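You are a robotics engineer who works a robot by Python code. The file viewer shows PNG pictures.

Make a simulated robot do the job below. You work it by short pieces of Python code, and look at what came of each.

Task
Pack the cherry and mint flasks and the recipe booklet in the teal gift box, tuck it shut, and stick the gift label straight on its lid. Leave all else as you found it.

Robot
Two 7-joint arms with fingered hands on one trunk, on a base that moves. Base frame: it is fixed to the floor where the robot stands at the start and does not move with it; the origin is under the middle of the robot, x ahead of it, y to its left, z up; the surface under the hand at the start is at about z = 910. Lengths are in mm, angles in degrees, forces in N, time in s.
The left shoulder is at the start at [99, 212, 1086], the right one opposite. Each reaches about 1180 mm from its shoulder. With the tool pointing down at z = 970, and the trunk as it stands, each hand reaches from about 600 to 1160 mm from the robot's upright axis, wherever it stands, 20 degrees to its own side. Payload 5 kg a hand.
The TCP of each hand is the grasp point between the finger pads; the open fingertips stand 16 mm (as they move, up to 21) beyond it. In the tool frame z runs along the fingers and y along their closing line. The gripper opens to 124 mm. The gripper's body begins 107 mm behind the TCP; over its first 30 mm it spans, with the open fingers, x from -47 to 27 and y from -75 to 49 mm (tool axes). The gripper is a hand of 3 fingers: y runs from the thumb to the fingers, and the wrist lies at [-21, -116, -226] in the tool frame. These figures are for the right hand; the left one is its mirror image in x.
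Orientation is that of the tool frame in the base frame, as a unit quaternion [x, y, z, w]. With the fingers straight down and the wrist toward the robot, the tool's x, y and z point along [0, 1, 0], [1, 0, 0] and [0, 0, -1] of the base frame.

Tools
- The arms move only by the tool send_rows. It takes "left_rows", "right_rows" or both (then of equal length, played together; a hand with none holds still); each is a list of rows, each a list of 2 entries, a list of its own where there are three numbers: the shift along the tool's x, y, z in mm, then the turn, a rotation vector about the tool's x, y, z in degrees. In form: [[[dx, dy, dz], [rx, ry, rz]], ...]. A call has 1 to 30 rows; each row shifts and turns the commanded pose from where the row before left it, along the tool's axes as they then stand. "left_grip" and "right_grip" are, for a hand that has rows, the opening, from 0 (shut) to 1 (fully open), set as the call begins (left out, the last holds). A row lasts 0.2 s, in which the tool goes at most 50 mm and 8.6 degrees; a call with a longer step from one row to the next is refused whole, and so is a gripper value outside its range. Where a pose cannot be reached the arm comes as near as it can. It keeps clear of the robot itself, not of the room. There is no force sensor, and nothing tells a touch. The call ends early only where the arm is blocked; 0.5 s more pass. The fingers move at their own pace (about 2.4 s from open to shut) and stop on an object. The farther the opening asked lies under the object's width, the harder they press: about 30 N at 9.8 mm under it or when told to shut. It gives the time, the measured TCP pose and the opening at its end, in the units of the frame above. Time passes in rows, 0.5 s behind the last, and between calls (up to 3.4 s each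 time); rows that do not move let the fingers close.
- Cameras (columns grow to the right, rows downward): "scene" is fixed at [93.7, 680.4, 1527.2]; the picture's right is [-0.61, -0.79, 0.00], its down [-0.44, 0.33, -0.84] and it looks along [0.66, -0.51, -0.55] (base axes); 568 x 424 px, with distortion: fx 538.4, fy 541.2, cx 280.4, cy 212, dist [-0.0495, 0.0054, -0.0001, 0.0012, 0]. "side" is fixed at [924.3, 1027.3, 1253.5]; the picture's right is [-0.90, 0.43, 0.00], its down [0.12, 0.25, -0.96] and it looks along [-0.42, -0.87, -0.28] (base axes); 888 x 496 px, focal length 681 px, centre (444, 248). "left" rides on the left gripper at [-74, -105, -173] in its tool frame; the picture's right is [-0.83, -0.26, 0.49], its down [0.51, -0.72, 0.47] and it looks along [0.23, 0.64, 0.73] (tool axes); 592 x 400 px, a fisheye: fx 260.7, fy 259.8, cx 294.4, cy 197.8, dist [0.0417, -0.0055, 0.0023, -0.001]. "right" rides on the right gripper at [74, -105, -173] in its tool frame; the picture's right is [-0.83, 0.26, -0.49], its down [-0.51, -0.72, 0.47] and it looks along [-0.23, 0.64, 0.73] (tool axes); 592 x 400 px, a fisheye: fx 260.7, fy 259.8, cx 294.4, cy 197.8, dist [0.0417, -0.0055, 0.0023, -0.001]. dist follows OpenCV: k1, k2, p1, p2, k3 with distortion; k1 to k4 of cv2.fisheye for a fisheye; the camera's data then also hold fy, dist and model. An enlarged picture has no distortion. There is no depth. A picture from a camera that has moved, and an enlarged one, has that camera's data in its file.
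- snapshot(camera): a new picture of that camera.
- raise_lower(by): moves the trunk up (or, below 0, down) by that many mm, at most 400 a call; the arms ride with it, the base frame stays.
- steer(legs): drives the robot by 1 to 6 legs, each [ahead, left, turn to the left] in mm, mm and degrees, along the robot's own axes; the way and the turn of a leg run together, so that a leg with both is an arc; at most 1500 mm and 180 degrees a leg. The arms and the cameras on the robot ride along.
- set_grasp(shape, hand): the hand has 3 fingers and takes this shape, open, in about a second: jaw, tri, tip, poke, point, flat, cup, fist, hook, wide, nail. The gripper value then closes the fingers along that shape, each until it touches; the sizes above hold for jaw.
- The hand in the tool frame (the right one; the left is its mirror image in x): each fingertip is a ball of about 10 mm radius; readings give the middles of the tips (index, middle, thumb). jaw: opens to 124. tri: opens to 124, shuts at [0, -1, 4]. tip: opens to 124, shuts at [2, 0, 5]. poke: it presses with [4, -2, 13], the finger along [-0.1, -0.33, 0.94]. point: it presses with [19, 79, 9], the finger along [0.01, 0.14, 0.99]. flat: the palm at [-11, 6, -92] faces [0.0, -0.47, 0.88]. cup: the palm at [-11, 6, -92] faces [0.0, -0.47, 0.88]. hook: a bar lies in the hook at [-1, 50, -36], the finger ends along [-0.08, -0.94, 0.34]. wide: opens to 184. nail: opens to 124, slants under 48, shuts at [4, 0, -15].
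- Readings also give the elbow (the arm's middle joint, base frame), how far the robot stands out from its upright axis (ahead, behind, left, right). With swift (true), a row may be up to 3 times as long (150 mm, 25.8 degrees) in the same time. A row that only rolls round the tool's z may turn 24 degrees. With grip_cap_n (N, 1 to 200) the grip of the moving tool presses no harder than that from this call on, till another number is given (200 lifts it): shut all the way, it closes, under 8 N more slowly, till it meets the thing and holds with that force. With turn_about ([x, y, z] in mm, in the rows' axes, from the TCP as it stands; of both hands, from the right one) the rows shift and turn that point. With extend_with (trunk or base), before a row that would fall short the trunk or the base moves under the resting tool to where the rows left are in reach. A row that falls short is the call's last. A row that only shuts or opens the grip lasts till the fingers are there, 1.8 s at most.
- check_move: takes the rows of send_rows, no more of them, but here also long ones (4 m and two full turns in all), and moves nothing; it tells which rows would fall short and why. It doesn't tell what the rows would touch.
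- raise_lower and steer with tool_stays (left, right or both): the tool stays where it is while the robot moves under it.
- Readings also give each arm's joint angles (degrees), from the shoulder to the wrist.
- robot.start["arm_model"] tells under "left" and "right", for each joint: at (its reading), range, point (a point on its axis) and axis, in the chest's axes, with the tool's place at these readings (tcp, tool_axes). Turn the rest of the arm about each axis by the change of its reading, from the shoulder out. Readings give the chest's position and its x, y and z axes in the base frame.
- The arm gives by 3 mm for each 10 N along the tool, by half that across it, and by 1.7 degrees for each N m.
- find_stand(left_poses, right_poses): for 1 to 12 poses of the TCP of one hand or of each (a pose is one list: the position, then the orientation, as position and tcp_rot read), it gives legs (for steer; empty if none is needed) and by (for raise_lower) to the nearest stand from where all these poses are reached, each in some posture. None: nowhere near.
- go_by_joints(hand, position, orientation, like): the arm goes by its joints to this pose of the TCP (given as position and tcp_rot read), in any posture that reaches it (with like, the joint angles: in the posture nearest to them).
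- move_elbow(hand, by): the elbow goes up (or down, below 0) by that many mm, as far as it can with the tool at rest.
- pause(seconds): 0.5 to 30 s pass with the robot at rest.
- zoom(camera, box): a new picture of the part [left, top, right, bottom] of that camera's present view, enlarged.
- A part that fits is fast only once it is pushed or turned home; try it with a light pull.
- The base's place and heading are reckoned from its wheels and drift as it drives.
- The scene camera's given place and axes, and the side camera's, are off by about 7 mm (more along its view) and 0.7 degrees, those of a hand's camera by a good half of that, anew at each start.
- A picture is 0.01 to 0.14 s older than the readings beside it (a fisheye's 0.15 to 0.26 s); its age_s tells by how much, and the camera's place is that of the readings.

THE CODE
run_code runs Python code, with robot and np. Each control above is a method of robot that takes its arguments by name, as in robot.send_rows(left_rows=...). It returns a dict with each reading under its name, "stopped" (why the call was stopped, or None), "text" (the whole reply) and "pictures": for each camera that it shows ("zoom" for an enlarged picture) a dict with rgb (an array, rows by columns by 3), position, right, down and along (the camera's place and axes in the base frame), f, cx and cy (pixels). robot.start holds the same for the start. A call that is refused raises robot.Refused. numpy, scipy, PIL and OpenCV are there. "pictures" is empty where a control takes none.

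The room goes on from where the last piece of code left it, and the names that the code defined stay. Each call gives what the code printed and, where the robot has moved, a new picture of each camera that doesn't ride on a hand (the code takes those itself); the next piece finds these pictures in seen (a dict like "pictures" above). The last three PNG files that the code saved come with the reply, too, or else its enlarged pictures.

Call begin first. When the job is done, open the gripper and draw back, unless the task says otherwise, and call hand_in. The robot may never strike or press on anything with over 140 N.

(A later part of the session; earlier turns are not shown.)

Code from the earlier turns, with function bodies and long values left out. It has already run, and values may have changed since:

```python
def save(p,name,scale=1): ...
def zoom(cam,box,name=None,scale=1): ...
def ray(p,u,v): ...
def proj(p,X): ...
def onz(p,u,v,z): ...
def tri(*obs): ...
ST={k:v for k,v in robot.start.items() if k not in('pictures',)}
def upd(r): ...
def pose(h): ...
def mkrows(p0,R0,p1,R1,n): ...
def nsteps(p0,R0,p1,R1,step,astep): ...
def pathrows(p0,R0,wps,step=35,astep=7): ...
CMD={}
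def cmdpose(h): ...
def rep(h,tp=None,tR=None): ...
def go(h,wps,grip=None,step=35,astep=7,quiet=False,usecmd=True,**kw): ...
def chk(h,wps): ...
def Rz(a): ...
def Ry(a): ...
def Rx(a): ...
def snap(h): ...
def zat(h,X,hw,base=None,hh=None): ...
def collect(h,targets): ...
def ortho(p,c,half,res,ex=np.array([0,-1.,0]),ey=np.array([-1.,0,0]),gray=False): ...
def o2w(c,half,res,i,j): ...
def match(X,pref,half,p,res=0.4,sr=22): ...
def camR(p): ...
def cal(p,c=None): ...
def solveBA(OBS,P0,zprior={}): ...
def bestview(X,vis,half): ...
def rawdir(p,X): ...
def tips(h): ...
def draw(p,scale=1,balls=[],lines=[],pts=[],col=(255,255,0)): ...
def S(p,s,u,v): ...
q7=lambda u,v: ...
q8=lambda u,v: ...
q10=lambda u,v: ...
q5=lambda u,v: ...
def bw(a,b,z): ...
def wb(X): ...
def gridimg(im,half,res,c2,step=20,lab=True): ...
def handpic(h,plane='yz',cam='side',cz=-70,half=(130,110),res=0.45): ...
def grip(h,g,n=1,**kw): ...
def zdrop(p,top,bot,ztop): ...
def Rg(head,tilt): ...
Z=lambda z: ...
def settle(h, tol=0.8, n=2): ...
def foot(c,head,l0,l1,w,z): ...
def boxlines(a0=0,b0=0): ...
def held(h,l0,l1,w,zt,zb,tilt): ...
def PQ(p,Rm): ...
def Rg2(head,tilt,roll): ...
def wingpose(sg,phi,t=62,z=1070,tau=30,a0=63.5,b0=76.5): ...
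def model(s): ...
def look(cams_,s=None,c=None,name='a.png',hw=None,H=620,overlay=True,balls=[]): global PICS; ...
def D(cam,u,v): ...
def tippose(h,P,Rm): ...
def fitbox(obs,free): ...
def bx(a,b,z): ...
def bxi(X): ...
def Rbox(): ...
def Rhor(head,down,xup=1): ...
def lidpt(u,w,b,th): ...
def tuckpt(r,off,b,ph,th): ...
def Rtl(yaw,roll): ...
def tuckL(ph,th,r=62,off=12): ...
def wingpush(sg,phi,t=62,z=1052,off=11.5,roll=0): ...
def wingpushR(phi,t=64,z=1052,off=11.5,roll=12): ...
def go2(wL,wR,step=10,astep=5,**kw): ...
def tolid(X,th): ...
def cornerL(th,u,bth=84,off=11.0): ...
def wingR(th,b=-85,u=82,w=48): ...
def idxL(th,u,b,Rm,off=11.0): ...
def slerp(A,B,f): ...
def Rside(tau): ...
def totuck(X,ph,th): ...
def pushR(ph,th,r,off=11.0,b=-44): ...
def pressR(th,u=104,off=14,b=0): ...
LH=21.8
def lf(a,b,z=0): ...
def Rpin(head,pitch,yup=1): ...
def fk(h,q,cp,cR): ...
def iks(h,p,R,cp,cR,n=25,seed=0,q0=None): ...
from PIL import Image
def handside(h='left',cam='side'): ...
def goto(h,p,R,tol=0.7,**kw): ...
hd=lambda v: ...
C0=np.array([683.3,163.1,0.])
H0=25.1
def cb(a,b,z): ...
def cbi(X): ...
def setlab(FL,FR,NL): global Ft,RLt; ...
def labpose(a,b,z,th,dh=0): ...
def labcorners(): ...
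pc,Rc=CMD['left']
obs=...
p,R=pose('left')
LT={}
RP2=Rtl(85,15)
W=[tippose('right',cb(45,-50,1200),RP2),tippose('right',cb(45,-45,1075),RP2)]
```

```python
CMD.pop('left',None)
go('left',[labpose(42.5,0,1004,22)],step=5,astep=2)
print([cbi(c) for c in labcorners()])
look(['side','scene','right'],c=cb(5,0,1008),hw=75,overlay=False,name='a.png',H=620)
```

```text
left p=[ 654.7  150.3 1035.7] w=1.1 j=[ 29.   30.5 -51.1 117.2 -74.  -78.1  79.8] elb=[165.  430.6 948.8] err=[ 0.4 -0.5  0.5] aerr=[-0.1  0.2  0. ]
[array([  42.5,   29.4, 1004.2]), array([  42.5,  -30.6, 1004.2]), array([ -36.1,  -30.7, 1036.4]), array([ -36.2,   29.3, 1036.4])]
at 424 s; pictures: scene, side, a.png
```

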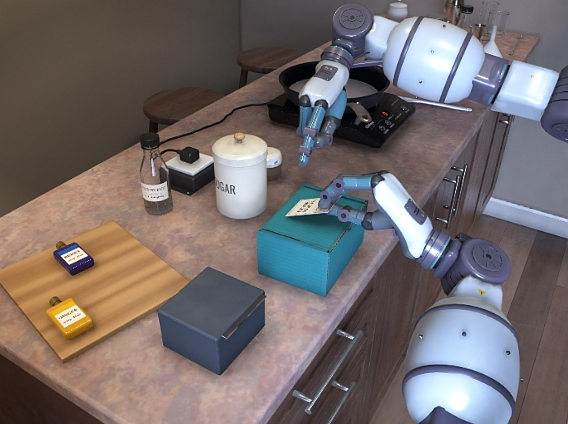

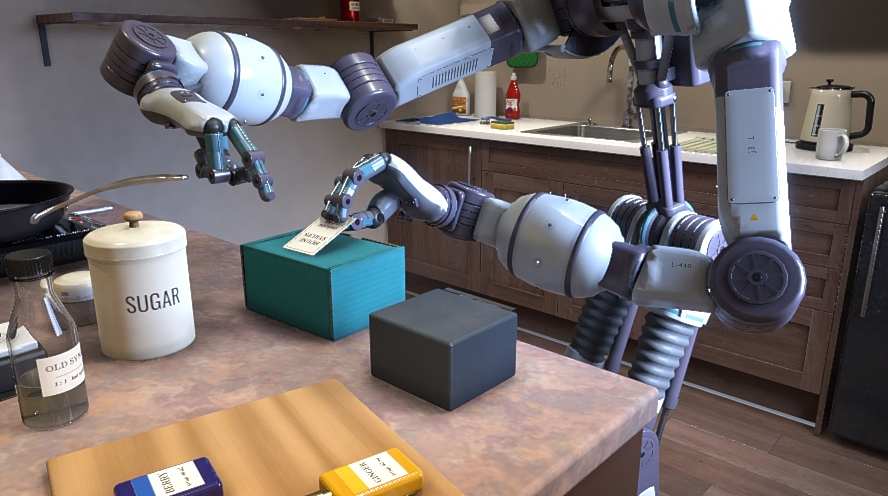

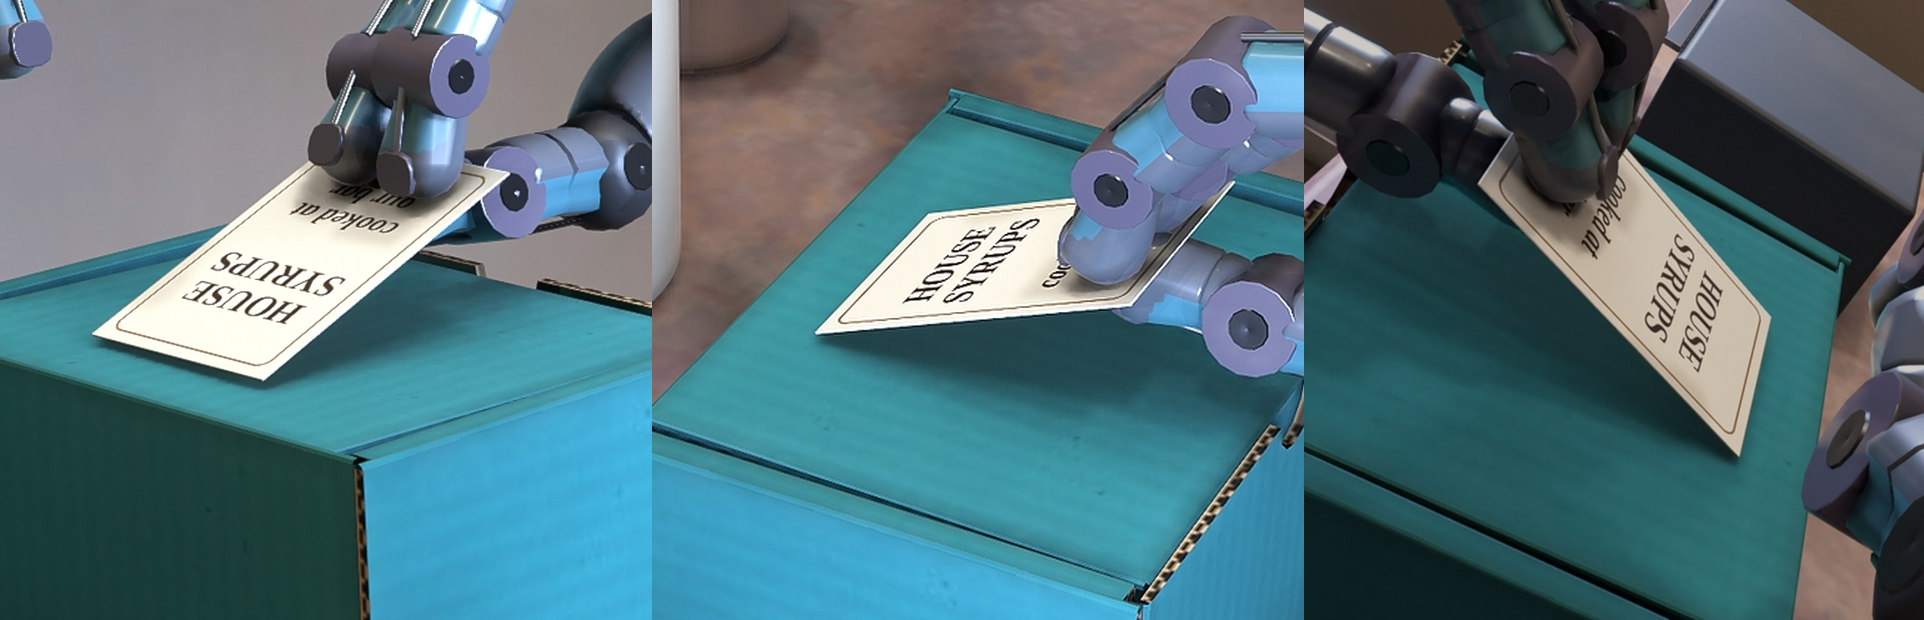

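```python
def meas(obs):
    out={}
    for k,v in obs.items():
        res=tri(*[D(*o) for o in v]); out[k]=res[0]; print(k,cbi(res[0]),res[1])
    return out
M=meas({'FL':[('side',264,380),('scene',815,334)],
     'FR':[('side',93,334),('scene',927,213)],
     'NL':[('side',509,170),('scene',1133,306)]})
print(hd(M['FL']-M['NL']),hd(M['FL']-M['FR'])-90)
p,R=pose('left')
setlab(*[R.T@(M[k]-p) for k in ['FL','FR','NL']])
CMD.pop('left',None)
go('left',[labpose(42.5,0,998.0,22)],step=1.5,astep=1)
print([cbi(c) for c in labcorners()], ST['left_fingertips'])
look(['side','scene','right'],c=cb(5,0,1008),hw=75,overlay=False,name='a.png',H=620,balls=[(c,1) for c in labcorners()])
```

```text
FL [  41.9   31.2 1003.2] [0.1 0.1]
FR [  42.2  -28.7 1003.4] [0.1 0.1]
NL [ -37.    30.6 1035.9] [0.5 0.5]
25.539632496216104 25.328251479905887
left p=[ 653.7  150.9 1028.5] w=1.1 j=[ 28.6  30.7 -51.4 116.5 -75.2 -77.7  81.4] elb=[160.6 432.3 945.7] err=[-1.5  1.3 -1.3] aerr=[-0.3 -0.3 -0.1]
[array([ 41.8,  31.5, 996.7]), array([ 41.7, -28.5, 997.1]), array([ -37.2,  -28.1, 1028.8]), array([ -37.1,   31.9, 1028.3])] [[-8.1, 7.7, 4.2], [15.5, 7.2, 4.7], [-0.4, -9.4, 2.7]]
at 425 s; pictures: scene, side, a.png
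```

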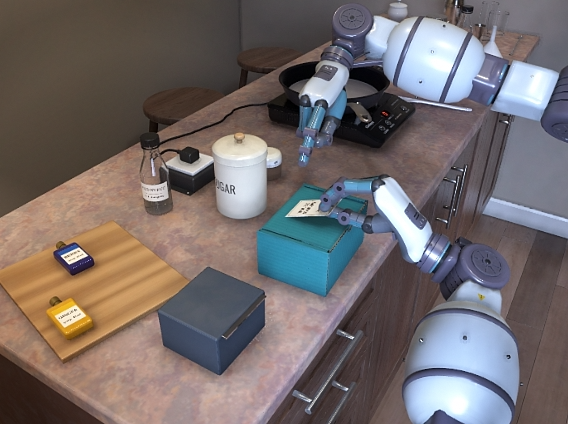

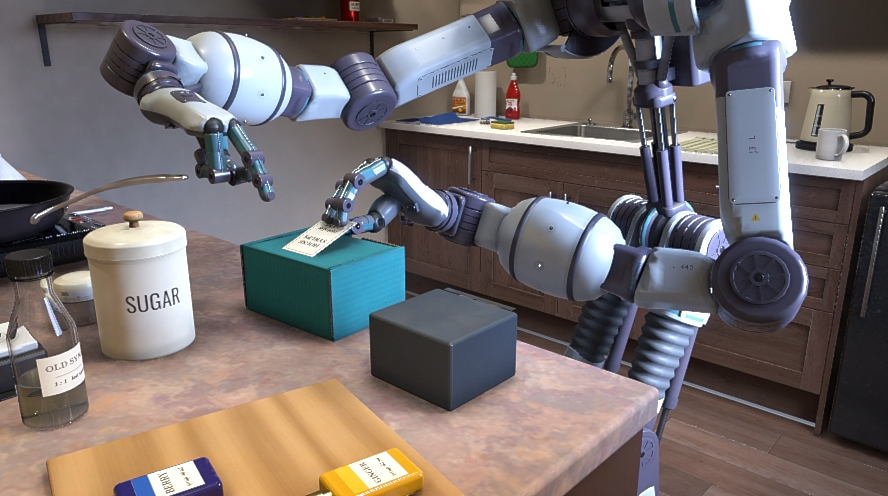

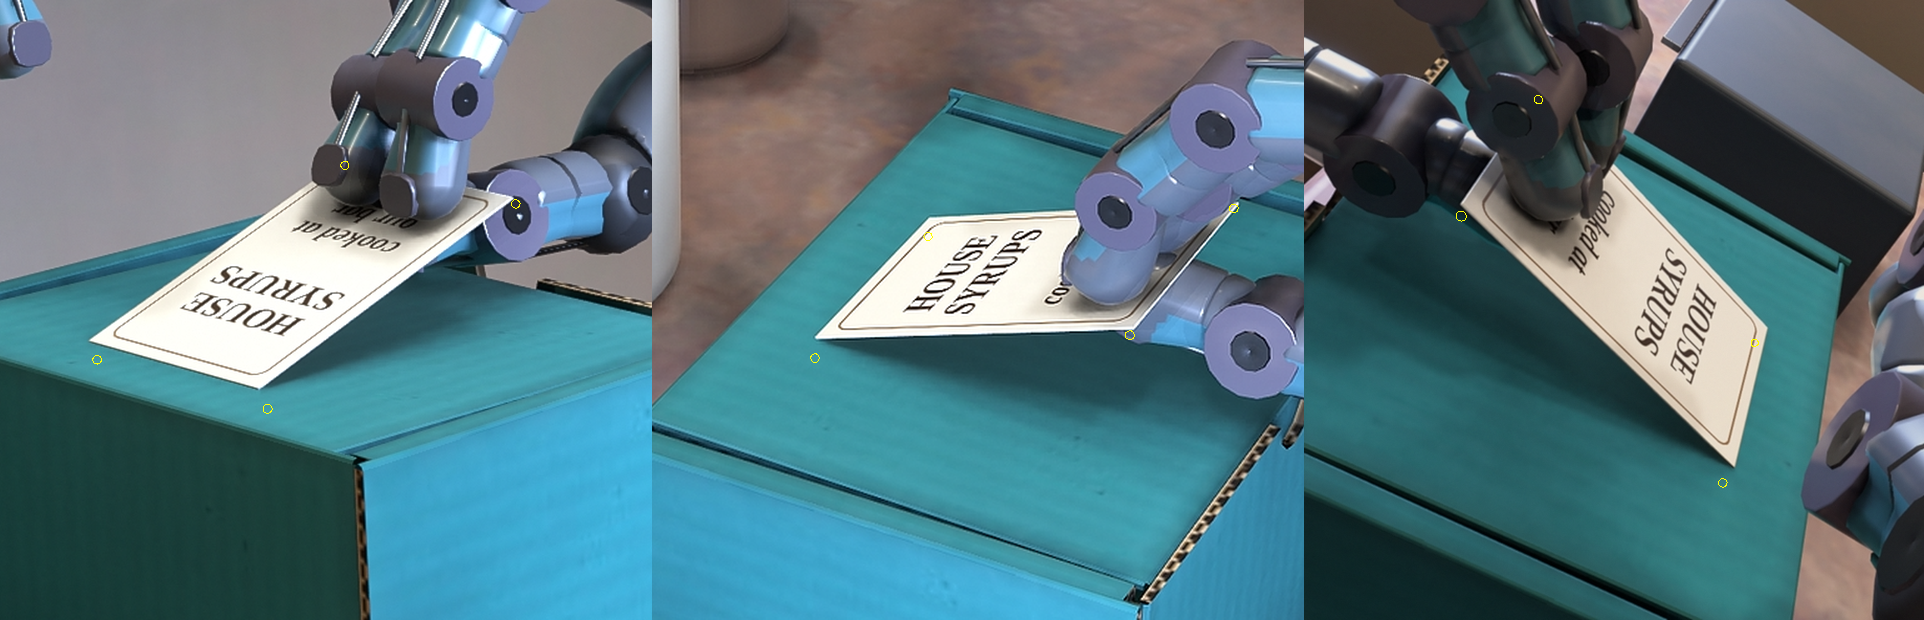

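```python
M=meas({'FL':[('side',259,389),('scene',816,339)],
     'FR':[('side',90,342),('scene',929,217)],
     'NL':[('side',513,197),('scene',1132,330)]})
print(hd(M['FL']-M['NL']),hd(M['FL']-M['FR'])-90)
CMD.pop('right',None)
go('right',[tippose('right',cb(38,4,1060),RP2),tippose('right',cb(37,4,1030),RP2)],step=14)
CMD.pop('right',None)
go('right',[tippose('right',cb(37,4,1020),RP2)],step=4)
print(cbi(tips('right')[0]), ST['right_fingertips'][0])
look(['side','scene','right'],c=cb(25,0,1008),hw=55,overlay=False,name='a.png',H=620,balls=[(tips('right')[0],10)])
```

```text
FL [  42.4   29.8 1000.9] [0.1 0.1]
FR [  42.2  -30.  1001.3] [0.2 0.2]
NL [ -37.3   31.1 1029.5] [0.2 0.2]
24.22277264295477 24.986476044755733
right p=[ 760.3  118.9 1008.5] w=118.9 j=[ 74.2   7.7 -47.5  56.1  94.9 -87.1 -74.1] elb=[ 455.8 -249.4 1141.3] err=[ 1.   1.2 -0.1] aerr=[-0.1  0.2  0.2]
right p=[757.5 116.8 998.2] w=118.9 j=[ 73.7   7.7 -47.6  55.9  94.6 -86.8 -74.7] elb=[ 455.8 -249.  1136.9] err=[-1.8 -0.9 -0.4] aerr=[-0.1  0.2  0.2]
[  34.6    1.5 1017.7] [19.0, 76.1, 0.3]
at 428 s; pictures: scene, side, a.png
```

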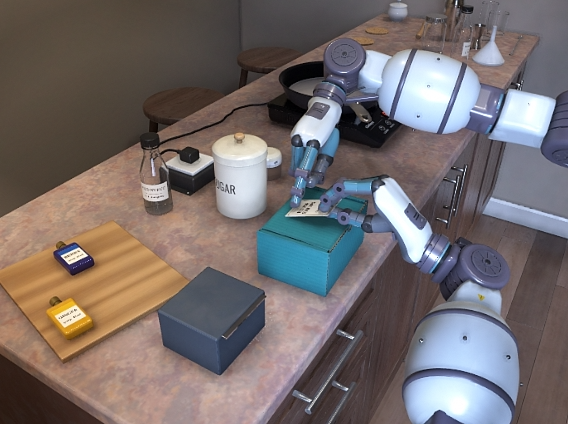

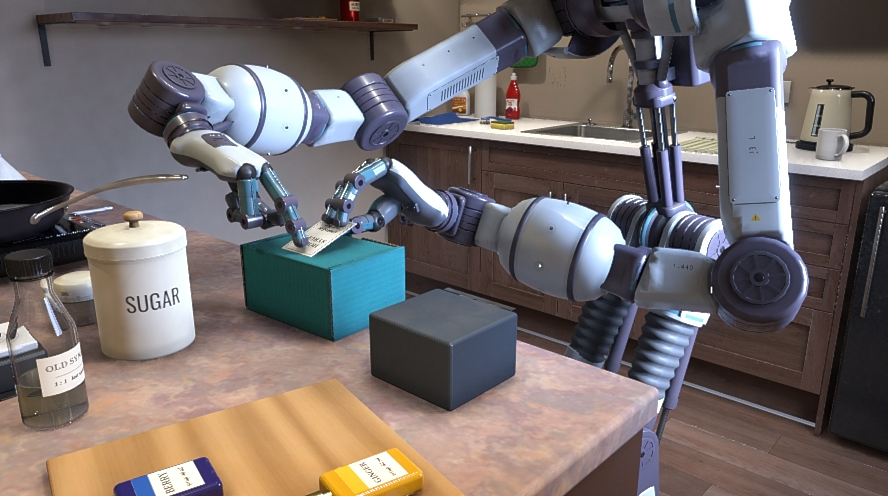

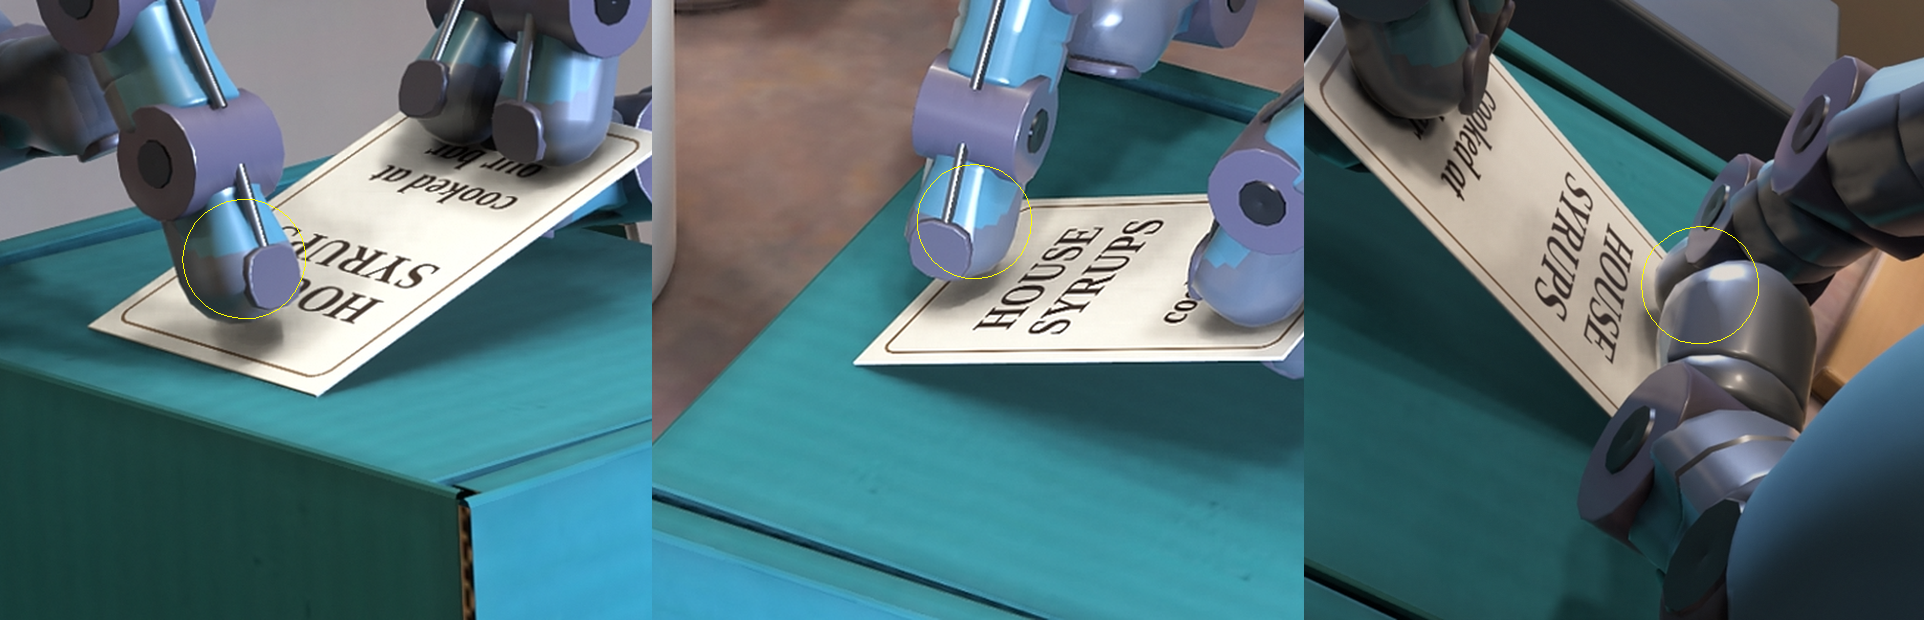

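```python
ea=cb(1,0,0)-cb(0,0,0); eb=cb(0,1,0)-cb(0,0,0); ez=np.array([0,0,1.])
def nudge(h,d,step=1.5):
    pc,Rc=CMD[h]; go(h,[(pc+np.array(d),Rc)],step=step,quiet=True)
    pm,Rm=pose(h); print(h,'tip',cbi(tips(h)[0]),'err',pm-CMD[h][0],ST[h+'_fingertips'][0],ST['left_fingertips'][2])
nudge('right',ea*1.5-ez*2.5)
nudge('right',-ez*1.5)
nudge('right',-ez*1.2)
look(['side','scene','right'],c=cb(25,0,1008),hw=55,overlay=False,name='a.png',H=620,balls=[(tips('right')[0],10)])
```

```text
right tip [  37.     2.8 1016.9] err [-1.6  0.7  1.3] [19.0, 76.1, 0.3] [-0.4, -9.4, 2.7]
right tip [  38.     2.6 1014.7] err [-0.6  1.   0.6] [19.0, 76.1, 0.3] [-0.4, -9.4, 2.7]
right tip [  37.     2.9 1013.4] err [-1.7  0.8  0.4] [19.0, 76.1, 0.3] [-0.4, -9.4, 2.7]
at 429 s; pictures: scene, side, a.png
```

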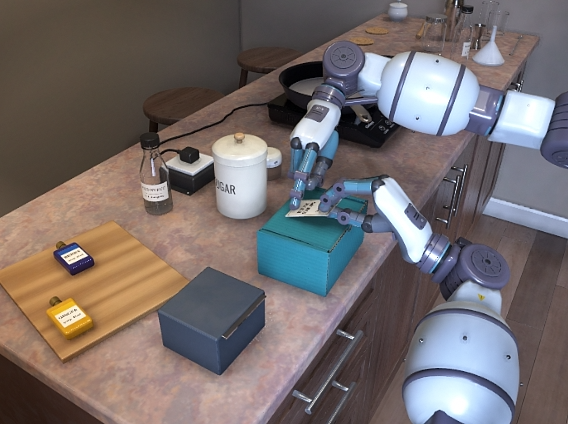

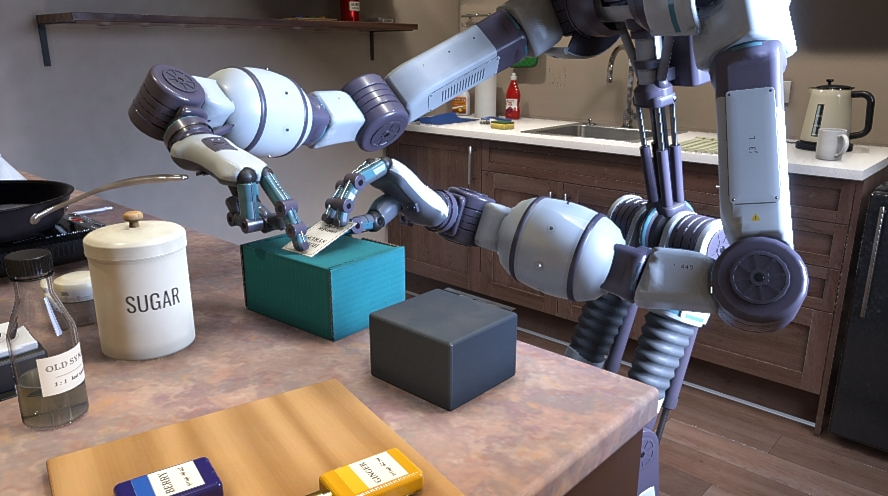

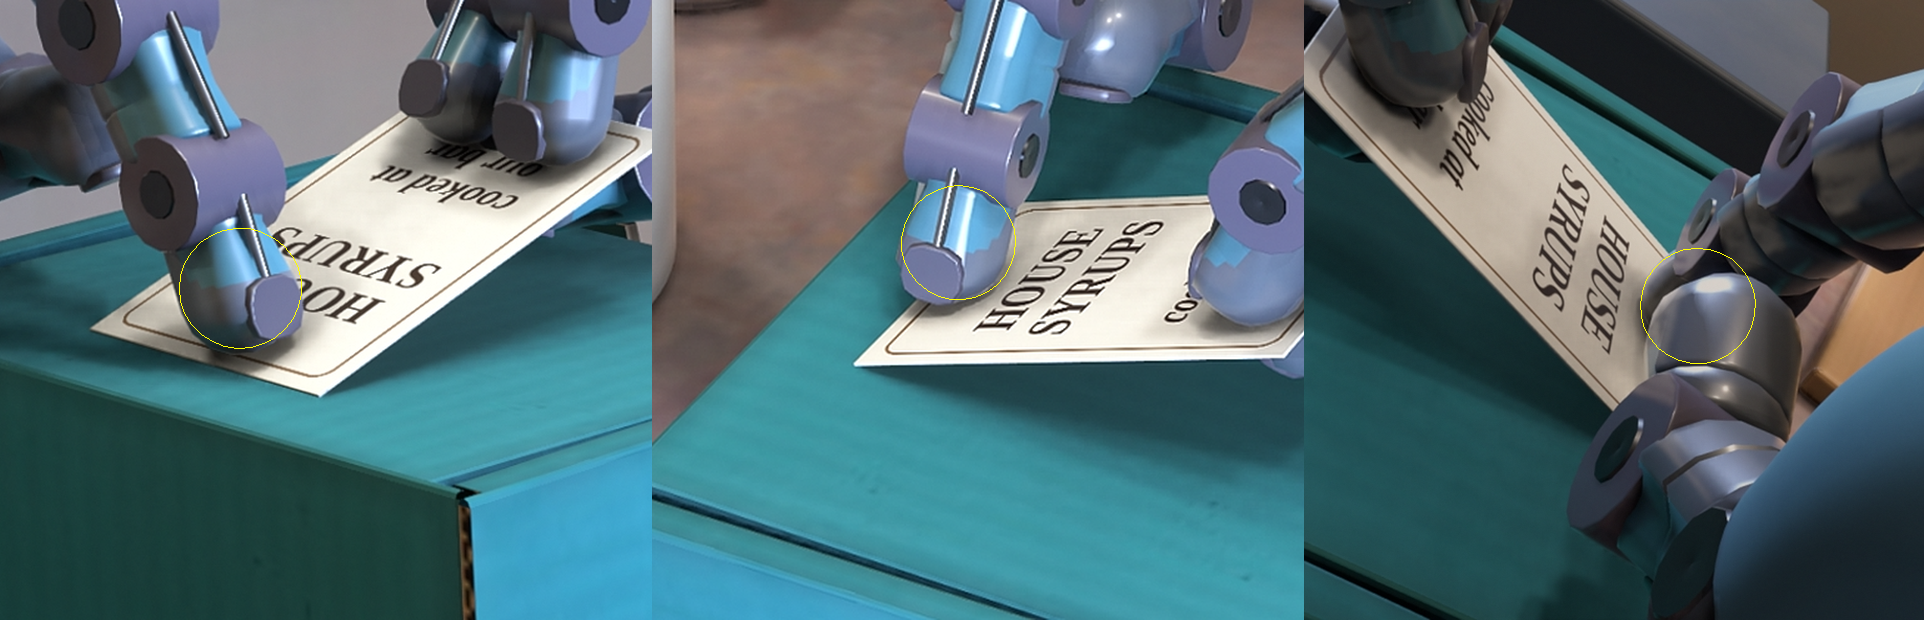

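```python
nudge('right',-ez*0.9)
pc,Rc=CMD['left']
go('left',[(pc+Rc[:,1]*3.0,Rc)],grip=0.07,step=1.0)
grip('left',0.07,n=2)
look(['side','scene','right'],c=cb(0,0,1008),hw=75,overlay=False,name='a.png',H=620)
```

```text
right tip [  38.2    3.4 1014.2] err [-0.7 -0.4  1.5] [18.3, 78.3, 0.0] [-0.4, -9.4, 2.7]
left p=[ 656.3  149.9 1032.1] w=6.5 j=[ 28.8  30.6 -51.3 116.6 -74.9 -77.6  81.1] elb=[161.2 430.9 946.9] err=[ 0.1  0.  -0.5] aerr=[-0.4 -0.2 -0.2]
left w 6.5 [[-9.4, 11.8, 4.8], [15.6, 12.8, 5.2], [0.7, -13.2, 4.2]] None
at 433 s; pictures: scene, side, a.png
```

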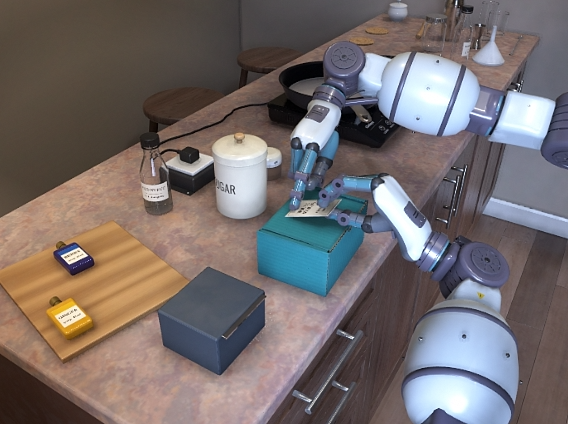

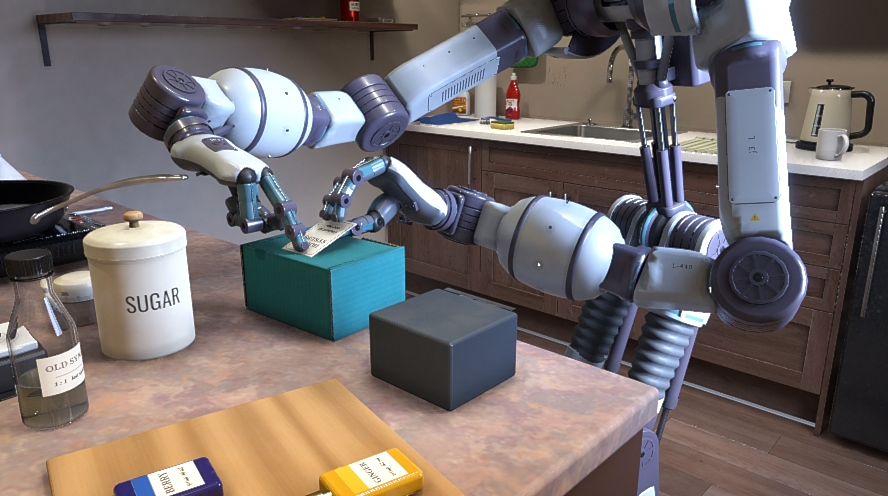

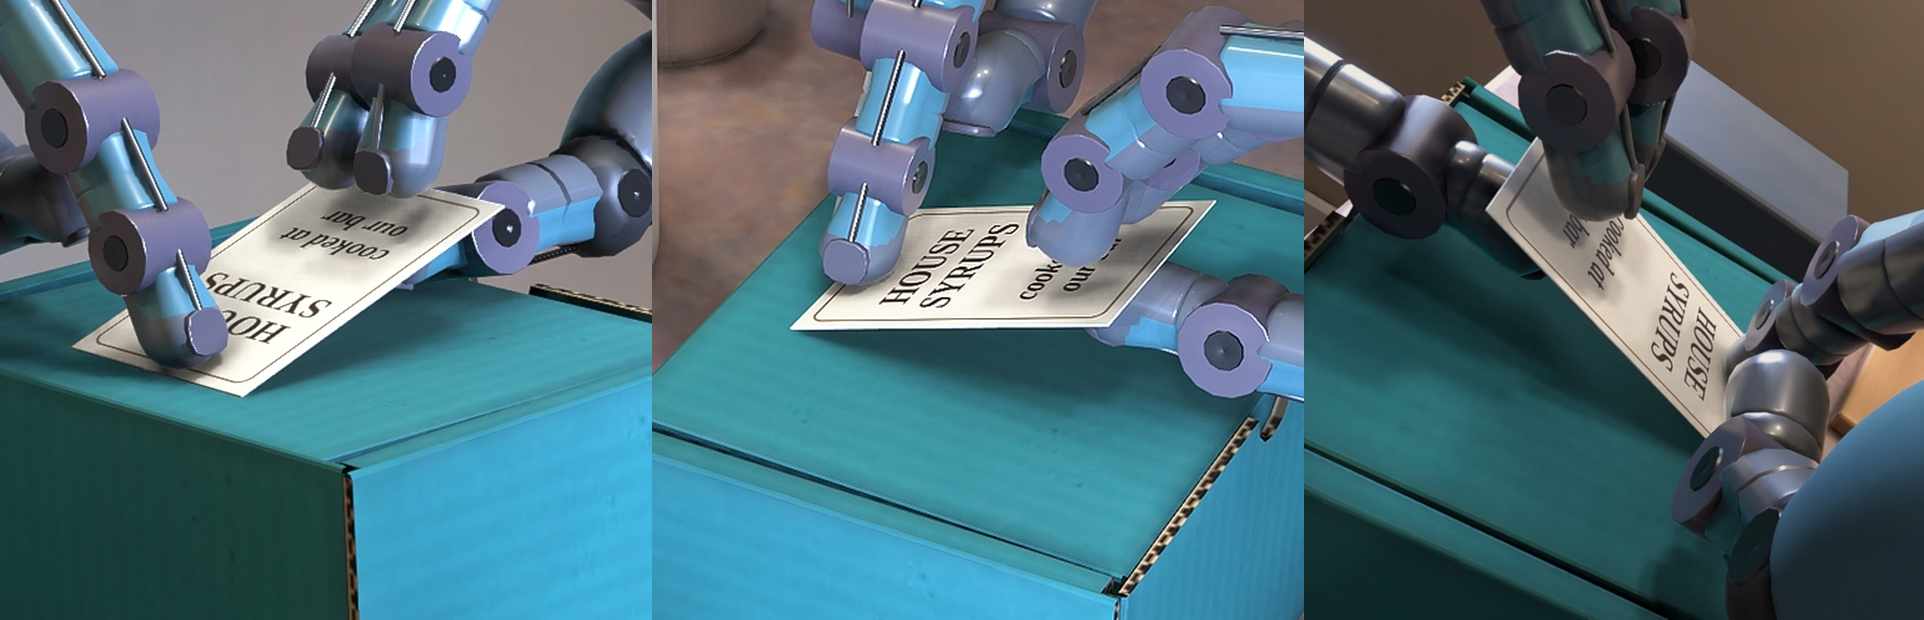

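```python
pc,Rc=CMD['left']
go('left',[(pc-ea*13.5+ez*3.5,Rc)],step=2.5)
print(ST['right_fingertips'][0])
look(['side','scene','right'],c=cb(0,0,1008),hw=75,overlay=False,name='a.png',H=620)
```

```text
left p=[ 644.3  145.3 1035.9] w=5.5 j=[ 28.   30.4 -51.5 118.  -75.5 -78.1  80. ] elb=[161.3 430.8 945.9] err=[ 0.4  1.2 -0.2] aerr=[-0.4 -0.2 -0.2]
[19.6, 76.9, 0.3]
at 434 s; pictures: scene, side, a.png
```

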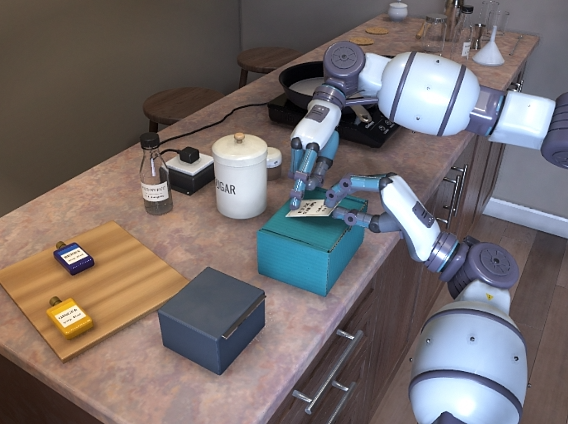

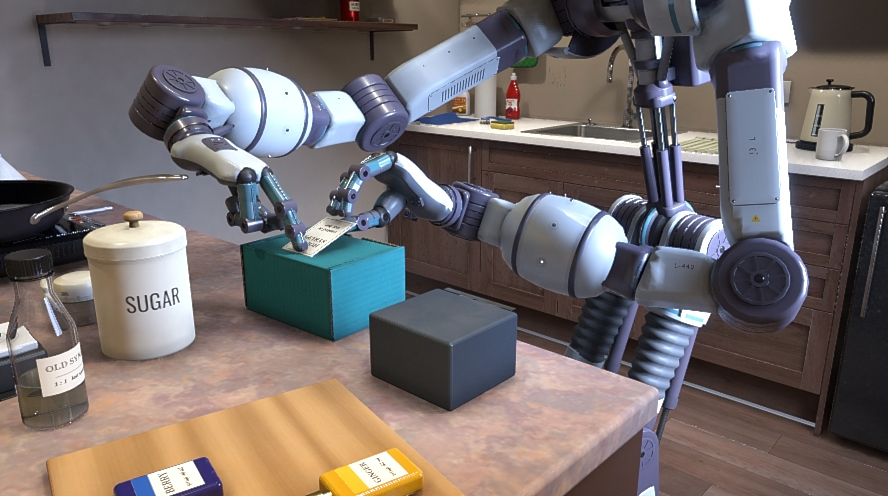

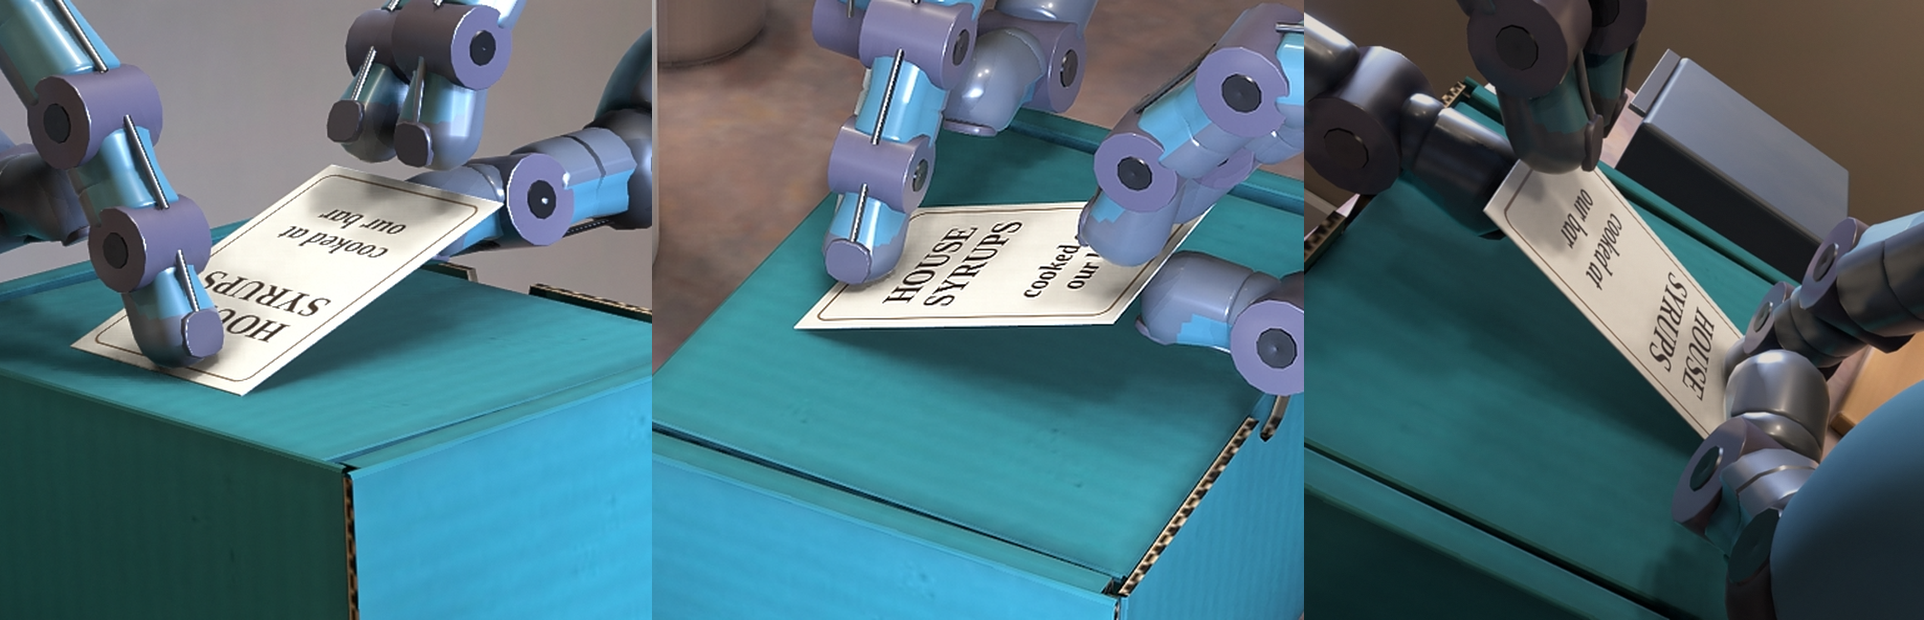

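```python
pc,Rc=CMD['left']
go('left',[(pc-ea*8-ez*3,Rc),(pc-ea*22-ez*4,Rc)],step=1.6)
print(ST['right_fingertips'][0])
look(['side','scene','right'],c=cb(0,0,1008),hw=75,overlay=False,name='a.png',H=620)
```

```text
left p=[ 623.4  134.8 1032.8] w=9.4 j=[ 26.8  30.2 -53.1 119.3 -77.3 -79.7  79.5] elb=[148.  425.6 940.4] err=[-0.6  0.   0.7] aerr=[-0.4 -0.2 -0.2]
[18.7, 78.3, -0.2]
at 438 s; pictures: scene, side, a.png
```

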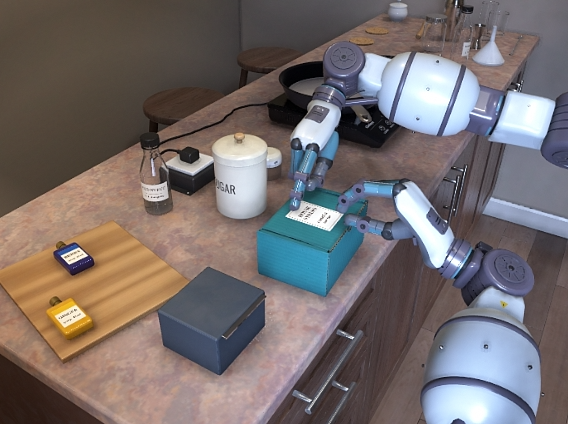

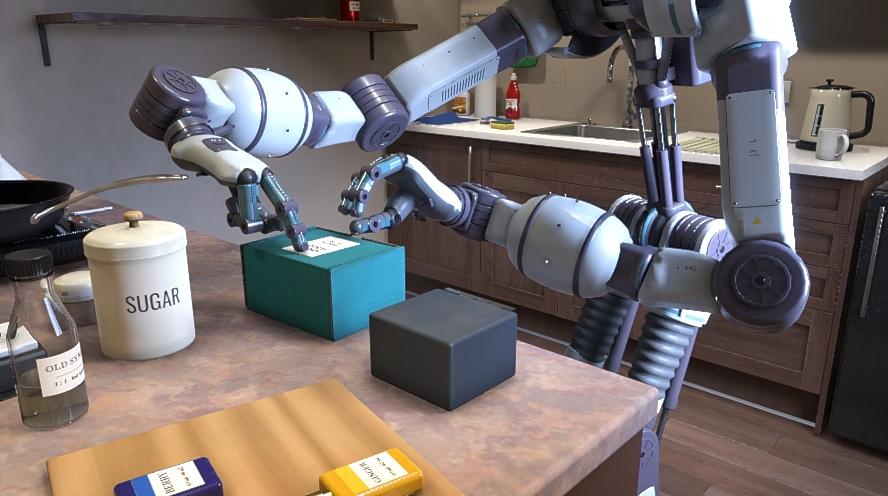

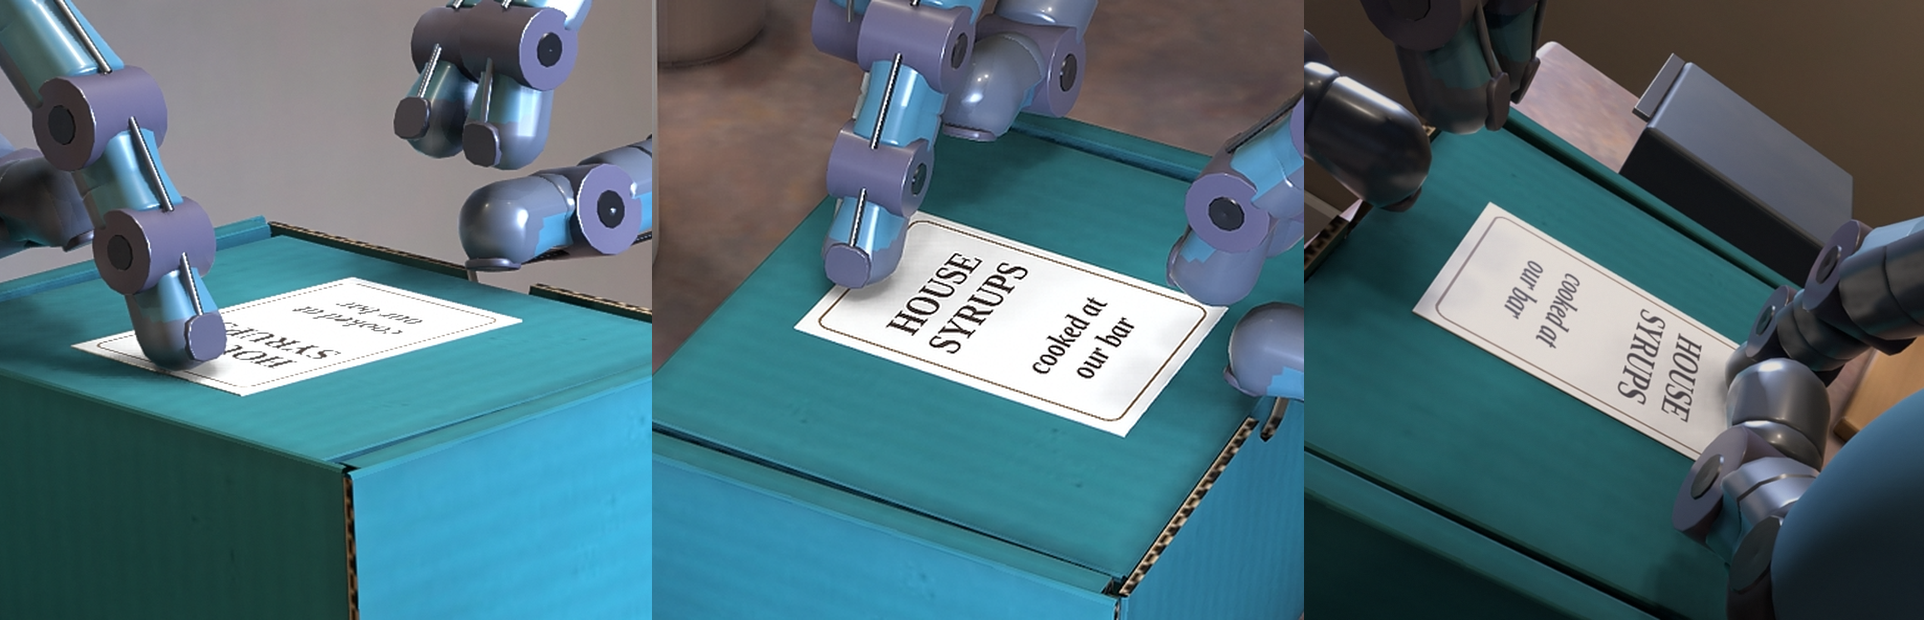

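```python
M=meas({'FL':[('side',243,396),('scene',794,328)],
     'NR':[('side',356,277),('scene',1228,308)],
     'NL':[('side',523,321),('scene',1125,437)]})
print(hd(M['FL']-M['NL']),hd(M['NL']-M['NR'])-90)
pc,Rc=CMD['left']
W=[(pc-ea*20+ez*8+eb*20,Rc),(pc-ea*35+ez*15+eb*130,Rpin(H0,15))]
chk('left',W)
go('left',W,step=18,astep=3)
```

```text
FL [  42.7   29.  1001.1] [0.1 0.1]
NR [ -43.2  -28.9 1000. ] [0.1 0.1]
NL [-42.4  30.1 999.2] [0. 0.]
24.397155270213275 24.286696648536306
every row is in reach
left fingertips at the last pose, as now bent (base frame): [[548.0, 234.0, 1058.0], [538.0, 257.0, 1058.0], [537.0, 239.0, 1030.0]]
left p=[ 538.2  238.6 1045.3] w=9.4 j=[ 16.2  45.  -49.8 129.8 -81.9 -84.3  88.7] elb=[ 71.3 531.5 996.7] err=[ 1.   0.9 -1.8] aerr=[-0.2  0.  -0.4]
at 440 s; pictures: scene, side
```

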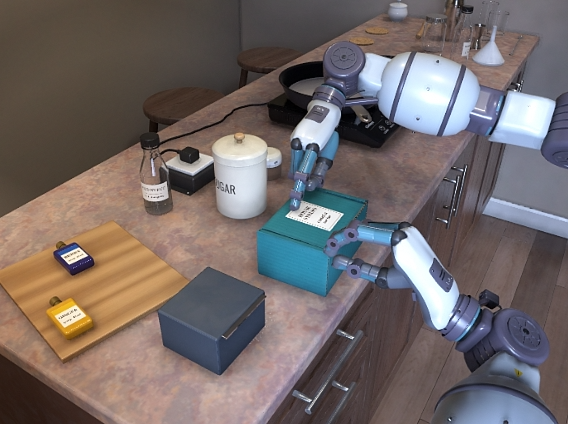

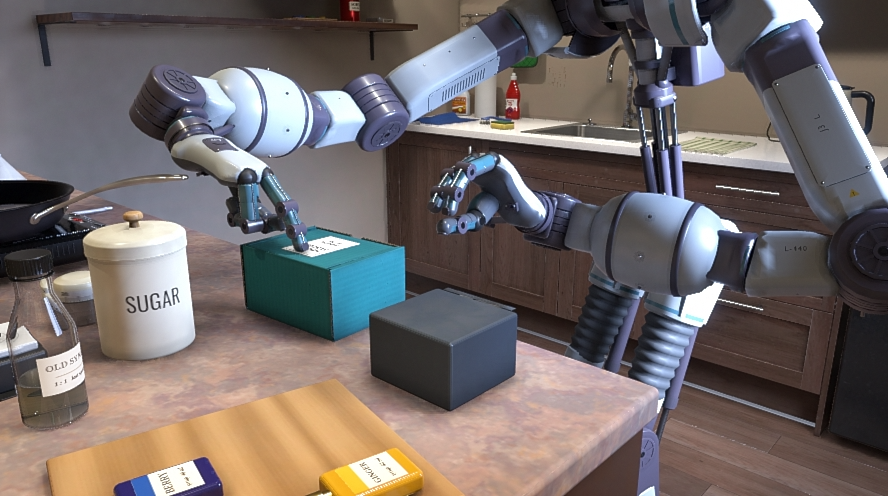

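```python
def tipc(h='right'):
    p,R=pose(h); return cbi(p+R@np.array([19,77,0.]))
def lidpic(): 
    ps=zat('side',cb(-25,-10,1005),70,hh=34)
    return ps['rgb']
nudge('right',ez*5,step=3)
CMD.pop('right',None)
go('right',[tippose('right',cb(0,2,1017),RP2)],step=10,quiet=True); print(tipc())
CMD.pop('right',None)
go('right',[tippose('right',cb(0,2,1013.5),RP2)],step=2,quiet=True); print(tipc())
ims=[lidpic()]
for i in range(4):
    nudge('right',-ez*1.2); print(tipc())
    if i in (1,2,3): ims.append(lidpic())
Image.fromarray(np.vstack([np.hstack(ims[:2]),np.hstack(ims[2:])])).save('a.png')
```

```text
right tip [  36.2    1.9 1016.3] err [-2.1 -1.4 -0.9] [18.5, 77.0, -0.3] [-0.2, -15.0, 4.0]
[   3.    -0.2 1016.3]
[  -2.7    0.4 1011.6]
right tip [  -0.5    2.4 1012. ] err [-1.7  1.6  0.9] [18.5, 77.0, -0.3] [-0.2, -15.0, 4.0]
[  -1.     2.5 1011.7]
right tip [  -2.6    4.1 1010.7] err [-3.4  1.4  0.9] [19.3, 78.0, 0.5] [-0.2, -15.0, 4.0]
[  -2.4    3.  1010.9]
right tip [  -3.1    3.6 1008.9] err [-3.6  0.8  0.3] [19.3, 78.0, 0.5] [-0.2, -15.0, 4.0]
[  -2.9    2.5 1009.1]
right tip [  -2.2    4.2 1009.9] err [-3.3  1.6  0.8] [19.0, 78.5, -1.2] [-0.2, -15.0, 4.0]
[  -2.3    3.1 1008.4]
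at 446 s; pictures: scene, side, a.png
```

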